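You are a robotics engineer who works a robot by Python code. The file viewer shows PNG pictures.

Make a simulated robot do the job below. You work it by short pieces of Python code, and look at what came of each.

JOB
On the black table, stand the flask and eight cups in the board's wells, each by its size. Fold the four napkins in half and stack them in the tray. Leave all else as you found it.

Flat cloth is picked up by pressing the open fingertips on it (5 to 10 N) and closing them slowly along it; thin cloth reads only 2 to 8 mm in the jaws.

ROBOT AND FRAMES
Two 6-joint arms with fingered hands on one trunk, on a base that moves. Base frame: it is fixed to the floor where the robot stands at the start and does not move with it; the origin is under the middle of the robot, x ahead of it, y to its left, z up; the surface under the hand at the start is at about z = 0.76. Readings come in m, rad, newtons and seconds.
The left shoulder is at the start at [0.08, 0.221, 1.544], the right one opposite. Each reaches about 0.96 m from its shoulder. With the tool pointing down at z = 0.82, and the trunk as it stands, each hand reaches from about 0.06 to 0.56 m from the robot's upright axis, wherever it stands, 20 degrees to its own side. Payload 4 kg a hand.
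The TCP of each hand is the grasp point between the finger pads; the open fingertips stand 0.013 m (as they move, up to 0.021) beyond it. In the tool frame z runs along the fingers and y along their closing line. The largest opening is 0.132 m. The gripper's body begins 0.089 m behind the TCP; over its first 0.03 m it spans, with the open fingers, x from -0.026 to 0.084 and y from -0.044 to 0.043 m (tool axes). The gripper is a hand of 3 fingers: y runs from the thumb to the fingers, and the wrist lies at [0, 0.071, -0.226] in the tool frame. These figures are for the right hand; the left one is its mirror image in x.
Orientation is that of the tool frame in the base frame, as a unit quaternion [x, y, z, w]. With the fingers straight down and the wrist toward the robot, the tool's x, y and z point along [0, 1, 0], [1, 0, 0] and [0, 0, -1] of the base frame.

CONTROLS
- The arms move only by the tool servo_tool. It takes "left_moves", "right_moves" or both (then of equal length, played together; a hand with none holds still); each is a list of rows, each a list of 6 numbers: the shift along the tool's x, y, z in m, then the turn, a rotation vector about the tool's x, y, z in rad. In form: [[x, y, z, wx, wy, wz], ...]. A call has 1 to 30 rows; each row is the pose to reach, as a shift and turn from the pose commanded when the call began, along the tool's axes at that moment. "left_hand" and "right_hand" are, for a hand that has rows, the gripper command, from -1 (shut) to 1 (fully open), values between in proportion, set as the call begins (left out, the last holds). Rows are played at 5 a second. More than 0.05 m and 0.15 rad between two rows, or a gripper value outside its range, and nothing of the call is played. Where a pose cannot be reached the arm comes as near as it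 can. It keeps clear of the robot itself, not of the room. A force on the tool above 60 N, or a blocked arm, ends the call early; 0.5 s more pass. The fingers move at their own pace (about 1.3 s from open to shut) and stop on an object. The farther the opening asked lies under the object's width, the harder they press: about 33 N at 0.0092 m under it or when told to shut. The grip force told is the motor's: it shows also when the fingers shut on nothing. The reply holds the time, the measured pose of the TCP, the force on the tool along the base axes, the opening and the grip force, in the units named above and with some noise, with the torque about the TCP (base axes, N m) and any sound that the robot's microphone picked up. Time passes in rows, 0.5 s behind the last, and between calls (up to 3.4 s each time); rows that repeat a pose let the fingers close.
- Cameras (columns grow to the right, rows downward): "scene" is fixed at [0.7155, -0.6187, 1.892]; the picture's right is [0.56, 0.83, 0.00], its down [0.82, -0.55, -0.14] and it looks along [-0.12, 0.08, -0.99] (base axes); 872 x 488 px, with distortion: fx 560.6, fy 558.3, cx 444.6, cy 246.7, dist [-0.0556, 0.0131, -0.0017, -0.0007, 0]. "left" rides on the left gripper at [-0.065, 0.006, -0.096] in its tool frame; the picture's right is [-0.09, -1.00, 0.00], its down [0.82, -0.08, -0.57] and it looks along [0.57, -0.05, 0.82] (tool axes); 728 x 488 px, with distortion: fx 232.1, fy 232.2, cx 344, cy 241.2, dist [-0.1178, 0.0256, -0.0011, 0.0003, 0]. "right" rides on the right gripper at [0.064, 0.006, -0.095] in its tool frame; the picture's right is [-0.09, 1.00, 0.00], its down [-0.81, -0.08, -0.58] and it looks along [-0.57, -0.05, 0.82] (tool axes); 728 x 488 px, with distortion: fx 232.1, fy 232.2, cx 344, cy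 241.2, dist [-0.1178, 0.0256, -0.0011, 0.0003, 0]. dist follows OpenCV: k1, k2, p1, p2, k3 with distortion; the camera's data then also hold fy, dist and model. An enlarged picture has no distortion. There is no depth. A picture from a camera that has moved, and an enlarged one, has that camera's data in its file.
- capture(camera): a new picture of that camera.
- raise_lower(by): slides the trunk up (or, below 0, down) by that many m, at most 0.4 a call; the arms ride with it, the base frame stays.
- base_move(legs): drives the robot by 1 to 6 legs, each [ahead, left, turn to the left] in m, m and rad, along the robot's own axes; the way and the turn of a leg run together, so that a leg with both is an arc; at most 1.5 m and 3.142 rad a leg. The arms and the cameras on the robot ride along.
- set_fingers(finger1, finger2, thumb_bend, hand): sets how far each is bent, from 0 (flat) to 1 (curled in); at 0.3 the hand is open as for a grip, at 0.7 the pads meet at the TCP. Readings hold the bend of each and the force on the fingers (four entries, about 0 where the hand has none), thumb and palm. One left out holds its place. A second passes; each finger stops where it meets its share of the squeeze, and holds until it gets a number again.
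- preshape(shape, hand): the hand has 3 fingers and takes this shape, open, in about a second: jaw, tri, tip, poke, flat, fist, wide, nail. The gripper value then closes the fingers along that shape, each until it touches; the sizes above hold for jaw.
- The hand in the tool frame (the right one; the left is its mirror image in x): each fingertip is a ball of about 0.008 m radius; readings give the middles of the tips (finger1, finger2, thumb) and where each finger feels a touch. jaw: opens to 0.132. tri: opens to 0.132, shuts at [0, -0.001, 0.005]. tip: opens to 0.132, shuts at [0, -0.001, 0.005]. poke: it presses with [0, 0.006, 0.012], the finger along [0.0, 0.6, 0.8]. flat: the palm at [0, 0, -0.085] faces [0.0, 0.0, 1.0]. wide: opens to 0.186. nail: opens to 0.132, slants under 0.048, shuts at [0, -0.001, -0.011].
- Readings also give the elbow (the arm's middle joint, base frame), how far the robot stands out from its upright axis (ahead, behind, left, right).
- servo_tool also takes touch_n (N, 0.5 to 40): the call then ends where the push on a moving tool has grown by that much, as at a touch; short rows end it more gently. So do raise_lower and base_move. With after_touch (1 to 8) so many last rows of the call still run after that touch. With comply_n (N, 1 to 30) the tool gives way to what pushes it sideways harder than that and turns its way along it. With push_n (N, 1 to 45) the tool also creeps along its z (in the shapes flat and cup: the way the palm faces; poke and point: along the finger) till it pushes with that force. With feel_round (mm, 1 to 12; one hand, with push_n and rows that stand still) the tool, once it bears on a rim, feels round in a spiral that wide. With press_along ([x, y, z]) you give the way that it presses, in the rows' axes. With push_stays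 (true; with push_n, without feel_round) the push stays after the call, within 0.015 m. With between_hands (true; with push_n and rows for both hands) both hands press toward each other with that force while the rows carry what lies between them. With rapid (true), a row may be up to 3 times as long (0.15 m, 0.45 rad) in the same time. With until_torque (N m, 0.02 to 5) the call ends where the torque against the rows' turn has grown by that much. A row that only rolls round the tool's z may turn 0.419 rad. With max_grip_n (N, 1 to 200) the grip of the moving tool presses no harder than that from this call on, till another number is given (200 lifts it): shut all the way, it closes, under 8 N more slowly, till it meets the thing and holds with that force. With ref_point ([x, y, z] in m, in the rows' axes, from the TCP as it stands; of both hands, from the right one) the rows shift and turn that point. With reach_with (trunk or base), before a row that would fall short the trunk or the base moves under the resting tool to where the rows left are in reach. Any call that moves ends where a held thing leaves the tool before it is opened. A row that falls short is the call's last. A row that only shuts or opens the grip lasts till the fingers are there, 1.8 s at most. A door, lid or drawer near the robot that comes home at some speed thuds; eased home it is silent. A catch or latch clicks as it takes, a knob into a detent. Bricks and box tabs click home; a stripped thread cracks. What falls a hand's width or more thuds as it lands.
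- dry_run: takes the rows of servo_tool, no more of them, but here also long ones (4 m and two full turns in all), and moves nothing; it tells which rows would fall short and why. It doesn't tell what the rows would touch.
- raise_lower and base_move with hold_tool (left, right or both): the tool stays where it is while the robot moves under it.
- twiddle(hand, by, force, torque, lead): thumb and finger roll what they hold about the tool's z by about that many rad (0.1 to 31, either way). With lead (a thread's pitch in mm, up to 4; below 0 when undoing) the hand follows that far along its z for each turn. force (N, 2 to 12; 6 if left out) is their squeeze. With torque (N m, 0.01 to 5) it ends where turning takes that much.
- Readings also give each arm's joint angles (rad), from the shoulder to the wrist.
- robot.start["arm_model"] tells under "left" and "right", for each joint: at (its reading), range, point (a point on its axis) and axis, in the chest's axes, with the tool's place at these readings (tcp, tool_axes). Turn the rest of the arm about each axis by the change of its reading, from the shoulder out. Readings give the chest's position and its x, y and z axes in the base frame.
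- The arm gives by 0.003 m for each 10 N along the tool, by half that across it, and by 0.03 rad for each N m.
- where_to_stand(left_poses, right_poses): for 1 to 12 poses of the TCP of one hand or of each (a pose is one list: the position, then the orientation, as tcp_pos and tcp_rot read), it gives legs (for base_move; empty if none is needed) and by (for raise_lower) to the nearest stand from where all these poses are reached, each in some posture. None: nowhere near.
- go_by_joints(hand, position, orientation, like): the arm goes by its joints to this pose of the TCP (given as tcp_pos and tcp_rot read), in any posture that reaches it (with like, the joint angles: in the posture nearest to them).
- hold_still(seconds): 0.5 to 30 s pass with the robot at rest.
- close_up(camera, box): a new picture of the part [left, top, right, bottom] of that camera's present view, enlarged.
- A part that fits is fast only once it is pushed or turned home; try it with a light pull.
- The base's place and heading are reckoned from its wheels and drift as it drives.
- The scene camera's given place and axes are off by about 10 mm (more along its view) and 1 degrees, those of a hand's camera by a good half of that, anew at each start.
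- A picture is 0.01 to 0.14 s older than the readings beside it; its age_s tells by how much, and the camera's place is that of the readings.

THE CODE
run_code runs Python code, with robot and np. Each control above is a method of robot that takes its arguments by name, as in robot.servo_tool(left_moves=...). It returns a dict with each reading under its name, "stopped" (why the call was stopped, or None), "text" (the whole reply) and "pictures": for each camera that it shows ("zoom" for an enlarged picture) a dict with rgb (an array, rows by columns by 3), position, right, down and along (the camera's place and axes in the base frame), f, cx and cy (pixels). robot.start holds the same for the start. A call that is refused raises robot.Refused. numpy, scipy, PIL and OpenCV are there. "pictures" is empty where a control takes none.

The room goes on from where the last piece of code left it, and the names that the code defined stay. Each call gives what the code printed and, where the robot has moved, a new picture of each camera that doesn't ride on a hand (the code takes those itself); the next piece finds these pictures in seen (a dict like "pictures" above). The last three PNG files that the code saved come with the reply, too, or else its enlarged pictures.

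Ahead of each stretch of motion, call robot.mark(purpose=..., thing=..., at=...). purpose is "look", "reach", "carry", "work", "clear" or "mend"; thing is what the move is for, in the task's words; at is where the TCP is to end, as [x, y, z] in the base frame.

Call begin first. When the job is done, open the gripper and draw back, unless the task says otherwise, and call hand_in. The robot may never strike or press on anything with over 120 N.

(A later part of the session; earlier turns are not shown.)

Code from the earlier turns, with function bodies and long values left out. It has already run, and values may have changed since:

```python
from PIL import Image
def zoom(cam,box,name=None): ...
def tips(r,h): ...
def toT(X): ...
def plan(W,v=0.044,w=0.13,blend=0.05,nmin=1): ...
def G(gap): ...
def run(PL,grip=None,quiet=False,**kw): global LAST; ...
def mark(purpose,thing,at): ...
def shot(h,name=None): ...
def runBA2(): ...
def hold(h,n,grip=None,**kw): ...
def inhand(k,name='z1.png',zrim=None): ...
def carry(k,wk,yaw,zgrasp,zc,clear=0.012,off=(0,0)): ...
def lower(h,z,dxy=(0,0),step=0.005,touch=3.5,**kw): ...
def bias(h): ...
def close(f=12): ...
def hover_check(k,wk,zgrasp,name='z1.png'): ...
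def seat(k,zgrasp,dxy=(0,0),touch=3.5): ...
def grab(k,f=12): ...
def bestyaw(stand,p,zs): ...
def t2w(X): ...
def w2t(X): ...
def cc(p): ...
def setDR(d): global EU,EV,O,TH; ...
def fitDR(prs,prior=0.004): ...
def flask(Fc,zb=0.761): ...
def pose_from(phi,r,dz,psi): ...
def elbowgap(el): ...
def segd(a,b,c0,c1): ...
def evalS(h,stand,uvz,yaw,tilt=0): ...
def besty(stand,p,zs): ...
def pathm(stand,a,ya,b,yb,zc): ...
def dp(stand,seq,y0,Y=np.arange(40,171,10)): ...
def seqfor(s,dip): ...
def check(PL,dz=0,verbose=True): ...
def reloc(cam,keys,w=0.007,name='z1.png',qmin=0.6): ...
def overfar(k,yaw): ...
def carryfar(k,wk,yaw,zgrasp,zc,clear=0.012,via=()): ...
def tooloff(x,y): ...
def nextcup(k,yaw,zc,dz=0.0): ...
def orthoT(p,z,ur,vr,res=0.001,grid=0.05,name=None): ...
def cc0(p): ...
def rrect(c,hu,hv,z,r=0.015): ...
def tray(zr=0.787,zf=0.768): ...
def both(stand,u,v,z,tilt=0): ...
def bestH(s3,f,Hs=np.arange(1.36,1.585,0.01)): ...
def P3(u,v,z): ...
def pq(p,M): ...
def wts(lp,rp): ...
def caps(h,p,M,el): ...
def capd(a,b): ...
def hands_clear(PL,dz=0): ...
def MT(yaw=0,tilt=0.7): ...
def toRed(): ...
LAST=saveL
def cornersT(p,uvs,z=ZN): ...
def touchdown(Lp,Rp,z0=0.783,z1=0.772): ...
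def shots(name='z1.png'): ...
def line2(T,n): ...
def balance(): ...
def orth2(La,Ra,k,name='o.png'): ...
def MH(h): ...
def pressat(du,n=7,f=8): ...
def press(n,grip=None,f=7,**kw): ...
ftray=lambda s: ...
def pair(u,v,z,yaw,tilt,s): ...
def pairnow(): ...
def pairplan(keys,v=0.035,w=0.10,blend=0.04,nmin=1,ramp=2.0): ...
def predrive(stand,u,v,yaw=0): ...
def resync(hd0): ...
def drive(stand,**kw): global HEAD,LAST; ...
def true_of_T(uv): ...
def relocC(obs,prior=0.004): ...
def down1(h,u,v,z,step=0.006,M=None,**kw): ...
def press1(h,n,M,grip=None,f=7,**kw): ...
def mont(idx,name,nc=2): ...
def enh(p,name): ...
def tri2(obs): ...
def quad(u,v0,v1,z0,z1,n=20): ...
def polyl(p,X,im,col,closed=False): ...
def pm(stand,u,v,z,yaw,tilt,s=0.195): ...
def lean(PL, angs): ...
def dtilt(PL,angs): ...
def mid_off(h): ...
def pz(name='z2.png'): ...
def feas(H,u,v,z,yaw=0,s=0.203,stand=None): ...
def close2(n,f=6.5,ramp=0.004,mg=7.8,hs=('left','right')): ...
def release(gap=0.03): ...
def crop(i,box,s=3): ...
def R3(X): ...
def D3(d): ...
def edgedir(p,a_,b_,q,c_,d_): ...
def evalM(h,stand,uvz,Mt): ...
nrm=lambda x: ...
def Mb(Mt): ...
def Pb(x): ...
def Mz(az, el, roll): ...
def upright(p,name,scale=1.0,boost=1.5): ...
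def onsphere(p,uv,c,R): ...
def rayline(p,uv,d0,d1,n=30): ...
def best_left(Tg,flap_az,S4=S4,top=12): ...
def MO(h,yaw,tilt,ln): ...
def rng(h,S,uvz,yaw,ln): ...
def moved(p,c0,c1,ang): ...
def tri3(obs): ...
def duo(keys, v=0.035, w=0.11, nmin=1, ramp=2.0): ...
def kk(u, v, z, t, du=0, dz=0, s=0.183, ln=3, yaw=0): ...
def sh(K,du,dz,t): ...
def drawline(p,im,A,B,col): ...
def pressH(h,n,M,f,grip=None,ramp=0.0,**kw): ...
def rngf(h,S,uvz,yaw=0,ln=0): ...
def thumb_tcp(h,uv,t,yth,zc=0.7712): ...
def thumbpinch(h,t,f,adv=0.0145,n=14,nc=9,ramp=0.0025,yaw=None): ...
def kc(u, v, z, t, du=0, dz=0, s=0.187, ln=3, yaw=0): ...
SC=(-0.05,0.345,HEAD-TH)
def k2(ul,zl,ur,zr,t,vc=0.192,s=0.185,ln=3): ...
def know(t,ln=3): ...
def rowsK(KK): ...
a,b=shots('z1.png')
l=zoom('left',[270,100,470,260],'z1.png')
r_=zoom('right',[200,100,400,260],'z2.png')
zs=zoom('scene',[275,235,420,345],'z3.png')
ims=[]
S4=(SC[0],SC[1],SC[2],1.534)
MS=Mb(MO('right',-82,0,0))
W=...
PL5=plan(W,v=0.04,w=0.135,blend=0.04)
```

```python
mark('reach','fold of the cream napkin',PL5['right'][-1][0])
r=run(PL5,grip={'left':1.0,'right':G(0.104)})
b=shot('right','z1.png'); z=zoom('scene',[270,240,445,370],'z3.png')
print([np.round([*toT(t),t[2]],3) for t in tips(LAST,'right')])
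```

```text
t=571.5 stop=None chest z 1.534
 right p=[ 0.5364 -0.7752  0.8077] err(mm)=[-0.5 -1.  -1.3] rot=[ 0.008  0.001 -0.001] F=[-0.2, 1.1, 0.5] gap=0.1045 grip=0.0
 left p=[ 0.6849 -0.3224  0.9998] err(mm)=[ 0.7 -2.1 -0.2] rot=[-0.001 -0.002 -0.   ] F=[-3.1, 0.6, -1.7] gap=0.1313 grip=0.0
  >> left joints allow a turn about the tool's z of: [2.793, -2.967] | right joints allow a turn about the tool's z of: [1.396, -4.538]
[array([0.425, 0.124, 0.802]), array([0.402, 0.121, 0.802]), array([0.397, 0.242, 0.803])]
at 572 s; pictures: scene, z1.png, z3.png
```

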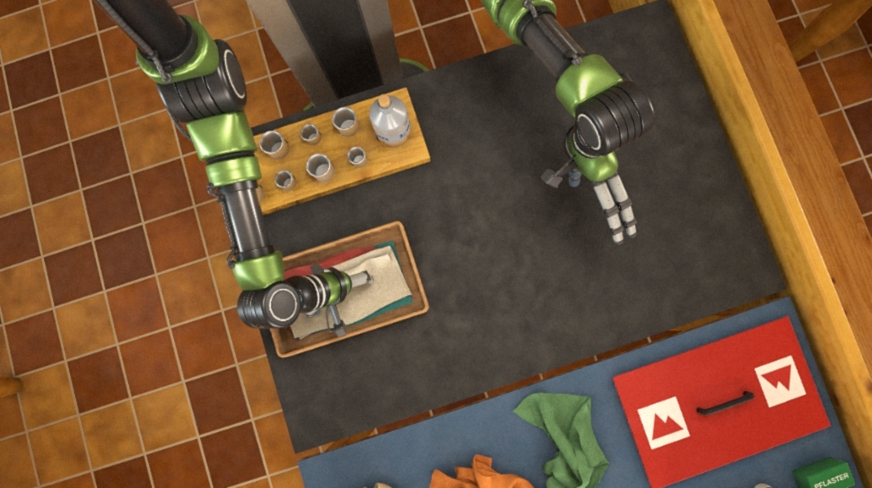

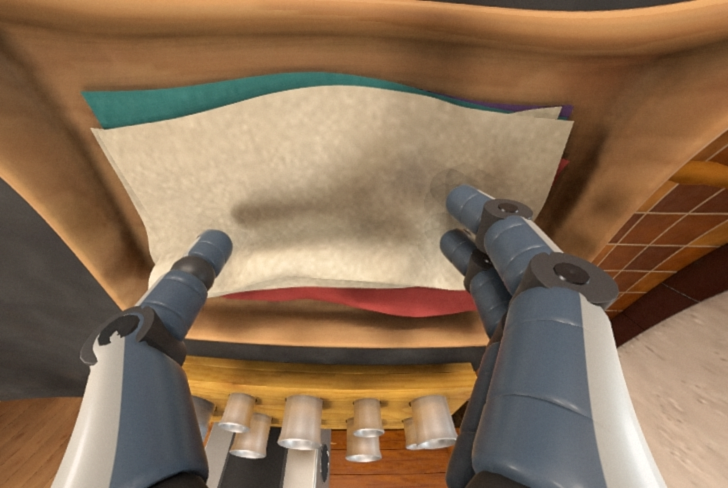

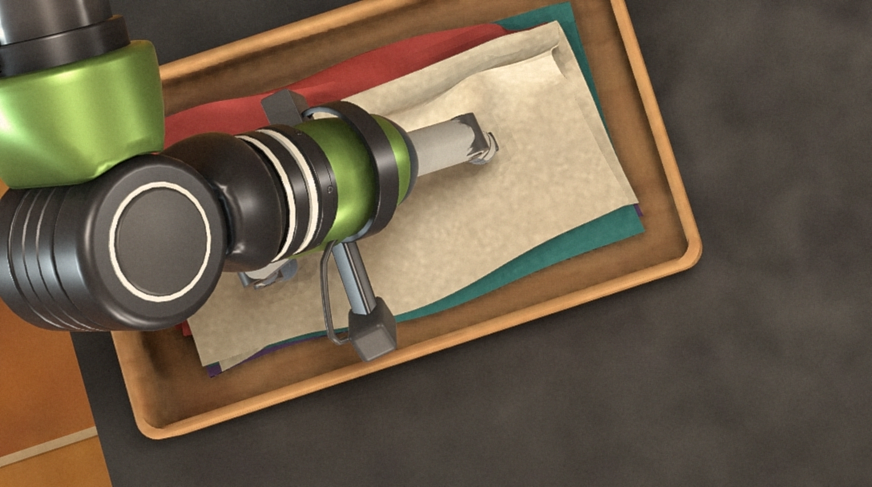

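```python
pts=[(0.400,0.809),(0.392,0.809),(0.384,0.808),(0.377,0.806),(0.371,0.803),(0.366,0.799),(0.362,0.794),(0.3595,0.790),(0.358,0.786)]
PL6={'right':[(P3(u,0.183,z),MS) for u,z in pts]}
assert check(PL6)
mark('work','fold of the cream napkin',PL6['right'][-1][0])
r=run(PL6,touch_n=3)
b=shot('right','z1.png'); z=zoom('scene',[270,240,445,370],'z3.png')
print([np.round([*toT(t),t[2]],3) for t in tips(LAST,'right')], r['right_finger forces'])
```

```text
right rows 9 margins [1.55 1.03 1.15 2.18 0.48 1.77] dmax 0.606 dq 0.02 elbowgap 0.097 flask 0.214
t=575.0 stop=None chest z 1.534
 right p=[ 0.4908 -0.7623  0.7849] err(mm)=[-0.1 -1.6 -1.1] rot=[ 0.008  0.001 -0.001] F=[0.1, 0.5, 0.7] gap=0.1045 grip=0.1
  >> right joints allow a turn about the tool's z of: [1.396, -4.538]
[array([0.378, 0.124, 0.779]), array([0.355, 0.121, 0.779]), array([0.35 , 0.243, 0.78 ])] [0.0, 0.1, 0.1, 0.0, 0.0, 0.1]
at 575 s; pictures: scene, z1.png, z3.png
```

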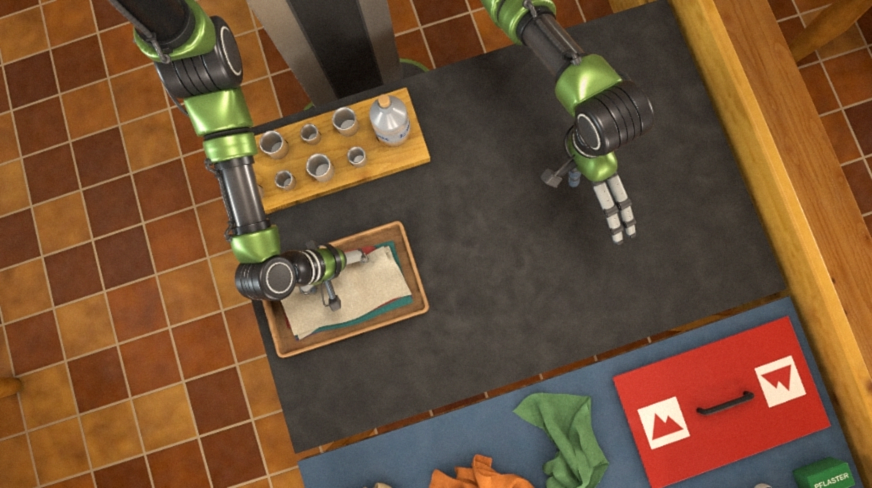

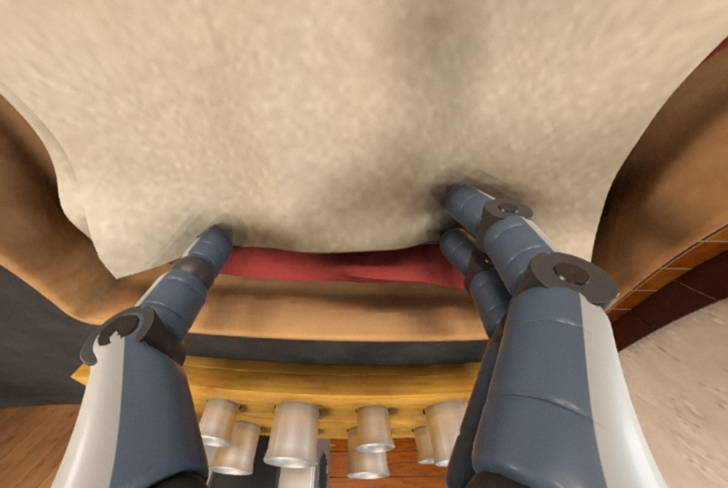

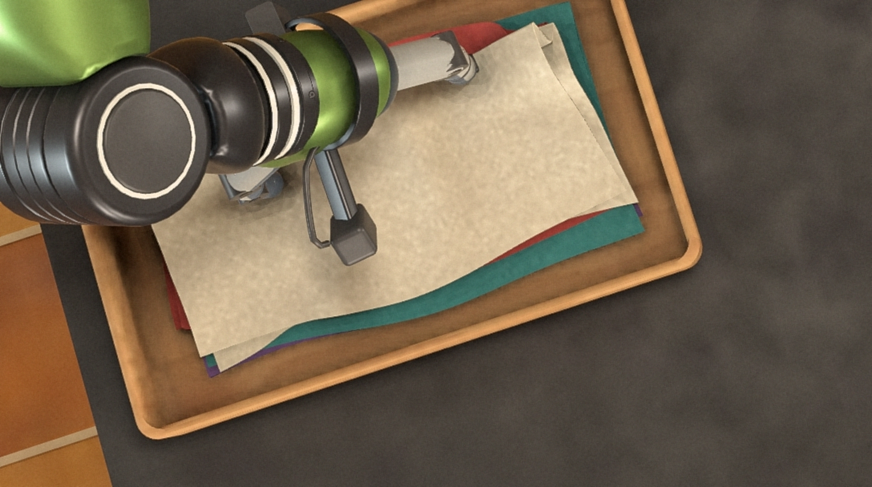

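```python
pts=[(0.358,0.792),(0.360,0.806),(0.365,0.828),(0.372,0.852),(0.378,0.868)]
PL7={'right':[(P3(u,0.183,z),MS) for u,z in pts]}
assert check(PL7)
mark('clear','cream napkin',PL7['right'][-1][0])
r=run(PL7)
b=shot('right','z1.png'); zs=zoom('scene',[275,235,420,345],'z3.png'); zs['cam']='scene'
Image.fromarray(orthoT(cc(b),0.775,(0.29,0.50),(0.02,0.35),res=0.0003)).save('z2.png')
```

```text
right rows 5 margins [1.55 1.   0.93 2.18 0.34 1.67] dmax 0.599 dq 0.07 elbowgap 0.089 flask 0.214
t=576.6 stop=None chest z 1.534
 right p=[ 0.5099 -0.7677  0.8664] err(mm)=[-0.2 -1.4 -1.6] rot=[ 0.008  0.001 -0.001] F=[0.1, -0.2, -0.7] gap=0.1046 grip=0.0
  >> right joints allow a turn about the tool's z of: [1.396, -0.698]
at 577 s; pictures: scene, z1.png, z3.png, z2.png
```

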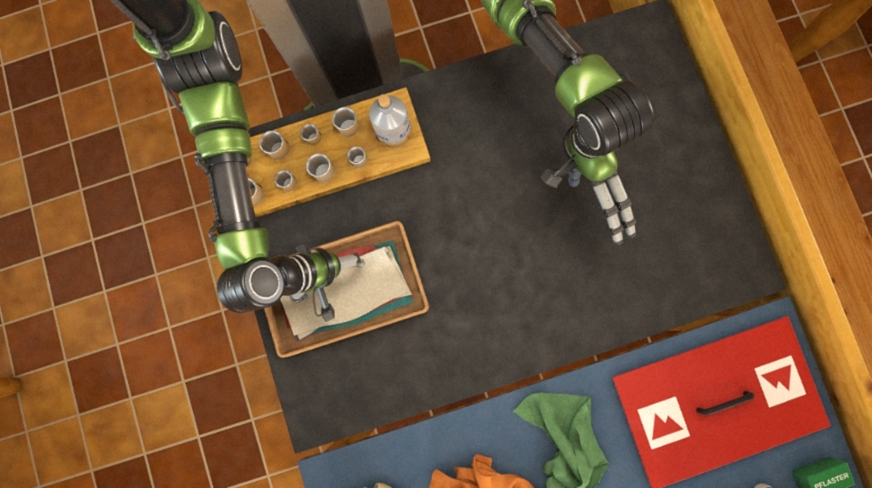

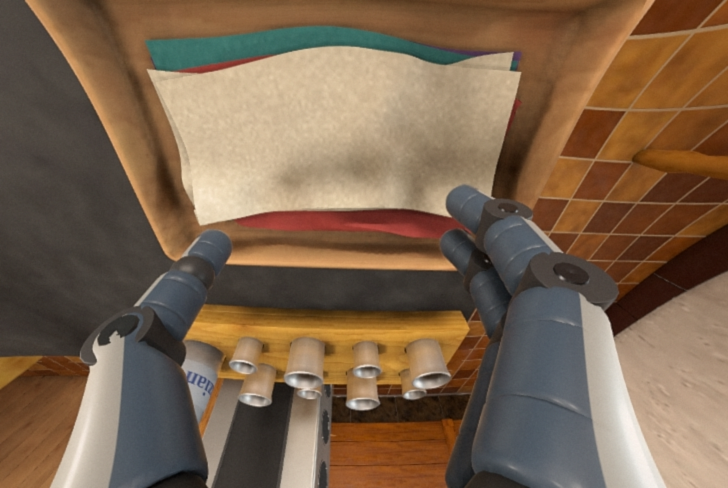

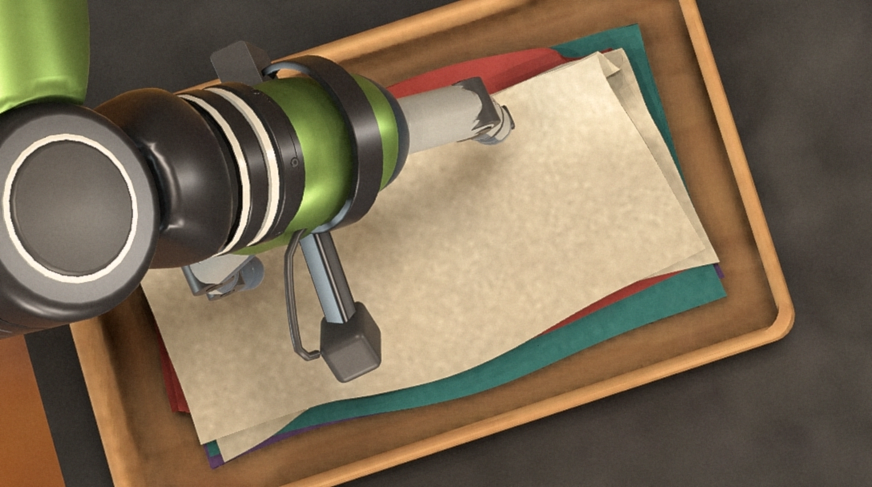

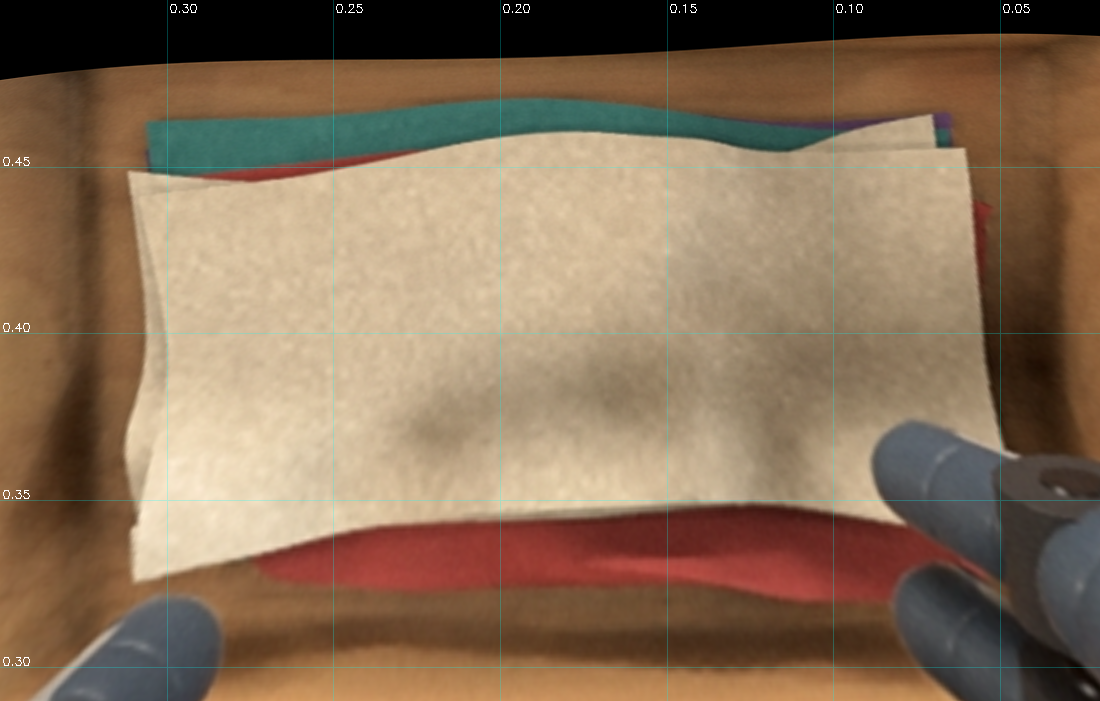

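```python
r_=zoom('right',[130,20,330,260],'z1.png'); r_['cam']='right'
r2=zoom('right',[380,20,580,260],'z2.png'); r2['cam']='right'
for nm,obs in {'B left':[(cc(zs),(598,52)),(cc(b),(199,223))],'L low corner':[(cc(zs),(719,263)),(cc(b),(147,70))],'R up corner':[(cc(zs),(201,443)),(cc(b),(520,72))],'R low corner':[(cc(zs),(225,462)),(cc(b),(513,53))]}.items():
    print(nm,tri3(obs))
l=shot('left','z3.png')
```

```text
B left (array([0.3424, 0.2942, 0.7965]), [0.0012, 0.0012])
L low corner (array([0.449 , 0.3167, 0.7678]), [0.0006, 0.0006])
R up corner (array([0.455 , 0.0722, 0.7909]), [0.0011, 0.0011])
R low corner (array([0.4653, 0.0779, 0.7852]), [0.0021, 0.0021])
at 577 s; pictures: z1.png, z2.png, z3.png
```

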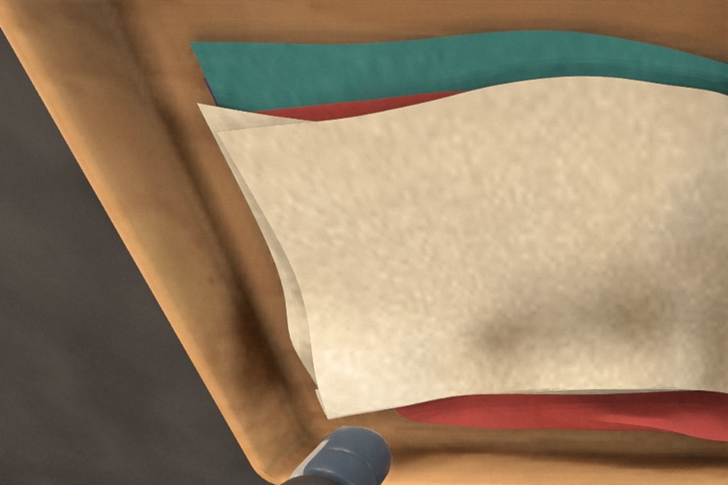

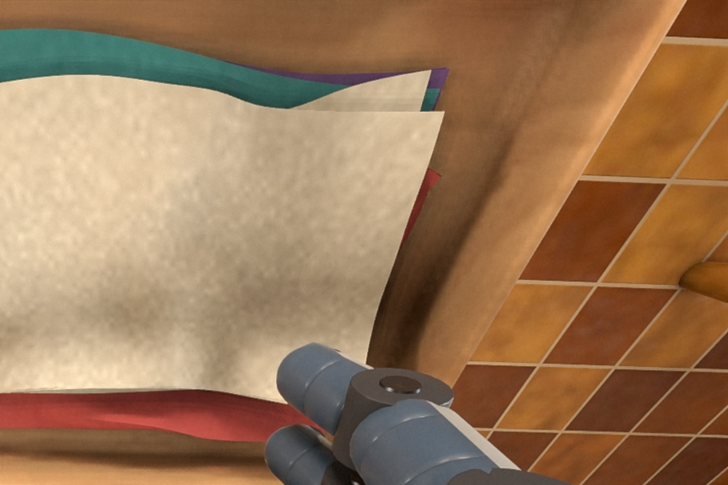

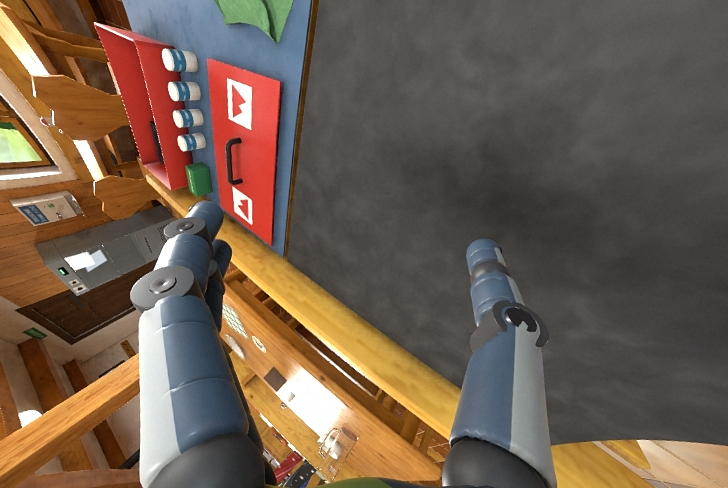

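```python
b0=b
W={'right':[(P3(0.41,0.12,0.94),Mb(MO('right',-72,10,0))),(P3(0.44,-0.07,1.0),Mb(MO('right',-50,25,0)))]}
PL8=plan(W,v=0.04,w=0.12,blend=0.05)
ok=check(PL8) and hands_clear(PL8); print(ok)
if ok:
    mark('clear','napkins in the tray',PL8['right'][-1][0])
    r=run(PL8,grip={'right':1.0})
    b=shot('right','z1.png'); zs=zoom('scene',[270,235,435,360],'z2.png'); zs['cam']='scene'; zb=zoom('scene',[200,80,440,230],'z3.png')
```

```text
right rows 10 margins [ 1.16  1.02  0.74  2.2  -0.13  1.67] dmax 0.540 dq 0.15 elbowgap 0.094 flask 0.229
False
at 577 s; pictures: none, as the robot has not moved
```

```python
def MTilt(yaw,fw,side):
    # yawed hand, then tipped forward (about table v) and sideways
    from scipy.spatial.transform import Rotation as Ro
    return Ro.from_euler('y',-fw,degrees=True).as_matrix()@MO('right',yaw,side,0)
for yaw,fw,side,p in [(-75,15,10,(0.42,-0.07,1.0)),(-80,20,10,(0.43,-0.07,1.0)),(-82,15,15,(0.42,-0.07,1.0))]:
    print(evalM('right',S4,p,MTilt(yaw,fw,side)))
W={'right':[(P3(0.402,0.12,0.94),Mb(MTilt(-81,9,4))),(P3(0.43,-0.07,1.0),Mb(MTilt(-80,20,10)))]}
PL8=plan(W,v=0.04,w=0.12,blend=0.05)
ok=check(PL8) and hands_clear(PL8); print(ok)
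if ok:
    mark('clear','napkins in the tray',PL8['right'][-1][0])
    r=run(PL8,grip={'right':1.0})
    b=shot('right','z1.png'); zs=zoom('scene',[270,235,435,360],'z2.png'); zs['cam']='scene'; zb=zoom('scene',[200,80,440,230],'z3.png')
```

```text
(-0.07, array([ 0.91,  0.03,  0.  ,  1.85,  0.52, -2.08,  0.76]))
(0.03, array([ 0.93,  0.  ,  0.  ,  1.86,  0.59, -1.98,  0.8 ]))
(0.04, array([ 0.88, -0.02,  0.  ,  1.9 ,  0.5 , -1.97,  0.89]))
right rows 10 margins [0.95 0.98 0.66 2.19 0.03 1.68] dmax 0.537 dq 0.08 elbowgap 0.081 flask 0.229
hand-hand 0.314  hand-flask 0.232  zmin 0.877 vmax 0.660
True
t=579.2 stop=None chest z 1.534
 right p=[ 0.4881 -1.026   0.9974] err(mm)=[-0.9 -2.2 -2.6] rot=[ 0.004 -0.003  0.002] F=[0.1, 0.4, -0.7] gap=0.1319 grip=0.0
  >> right joints allow a turn about the tool's z of: [2.094, 0.0]
at 579 s; pictures: scene, z1.png, z2.png, z3.png
```

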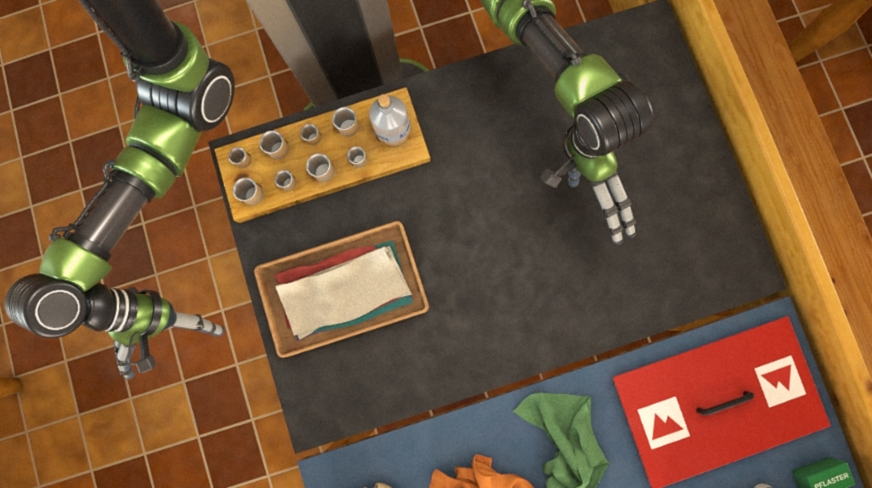

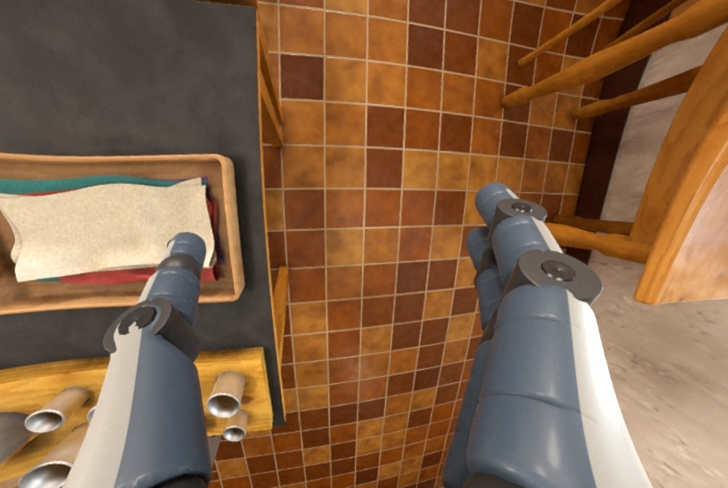

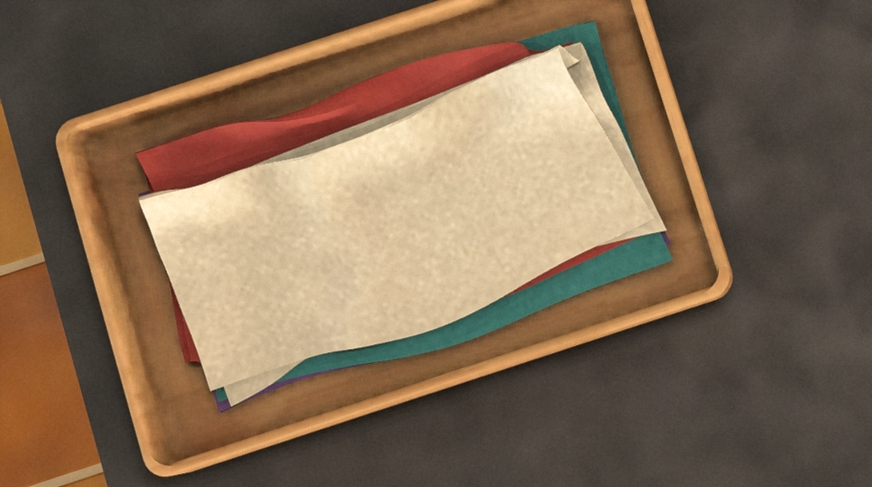

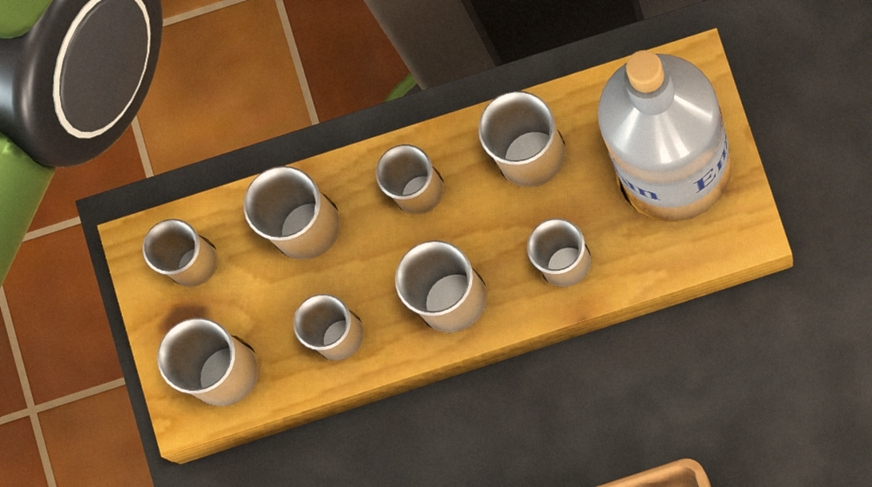

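```python
s0=robot.start['pictures']['scene']['rgb']; s1=robot.capture(camera='scene')['pictures']['scene']['rgb']
Image.fromarray(np.vstack([s0,s1])).save('z1.png')
r_=zoom('right',[0,130,260,320],'z2.png'); r_['cam']='right'
Image.fromarray(orthoT(cc(zs),0.778,(0.28,0.51),(0.01,0.36),res=0.0004)).save('z3.png')
for nm,obs in {'B left':[(cc(zs),(561,46)),(cc(b),(18,282))],'R up corner':[(cc(zs),(211,390)),(cc(b),(207,186))],'R low corner':[(cc(zs),(231,406)),(cc(b),(201,178))],'R fold end':[(cc(zs),(139,199)),(cc(b),(212,265))],'red fold end':[(cc(zs),(137,154)),(cc(b),(216,280))]}.items():
    print(nm,tri3(obs))
```

```text
B left (array([0.3422, 0.2951, 0.797 ]), [0.0016, 0.0016])
R up corner (array([0.454 , 0.065 , 0.7627]), [0.0003, 0.0003])
R low corner (array([0.465 , 0.0724, 0.7614]), [0.0005, 0.0005])
R fold end (array([0.3497, 0.0622, 0.7855]), [0.0004, 0.0004])
red fold end (array([0.324 , 0.0641, 0.7746]), [0.0012, 0.0012])
at 579 s; pictures: z1.png, z2.png, z3.png
```

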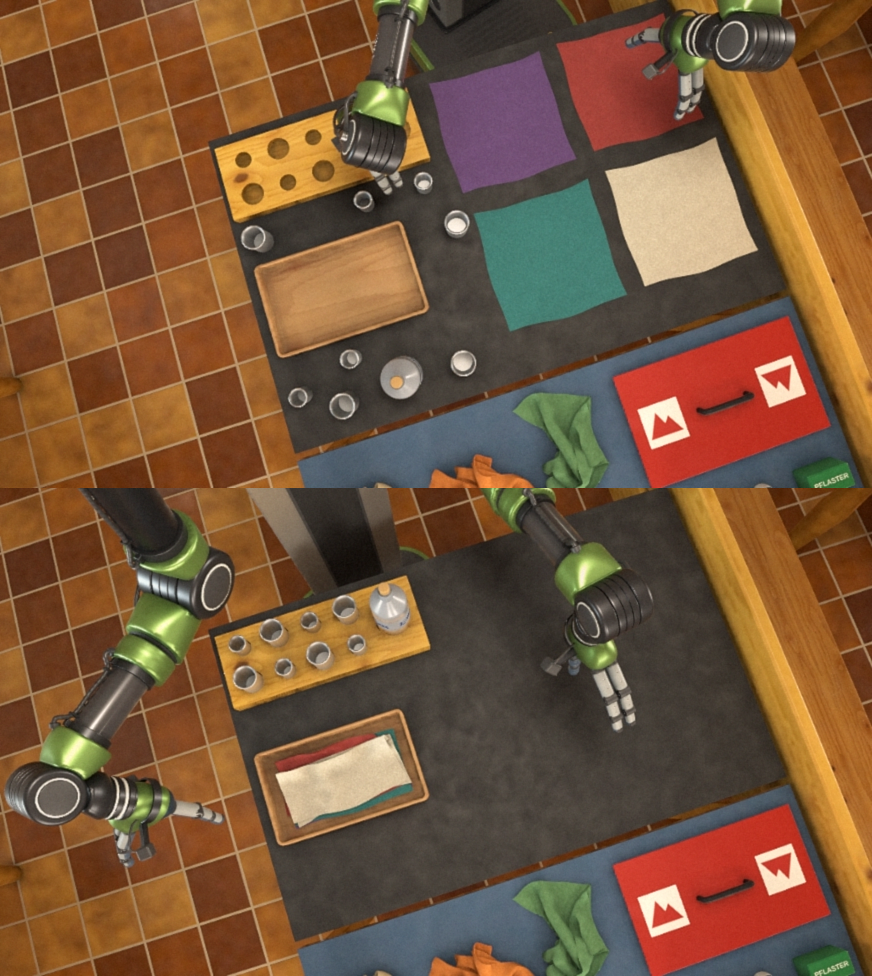

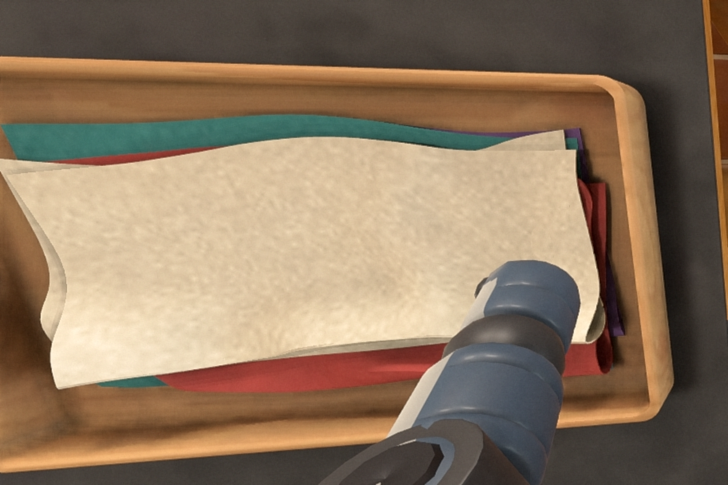

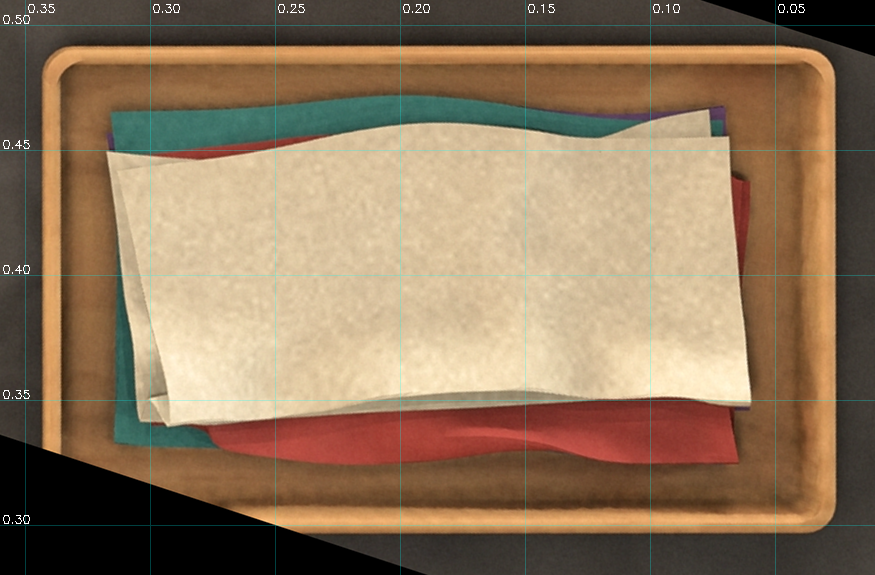

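Request:
hand_in()

```text
Handed in.
```

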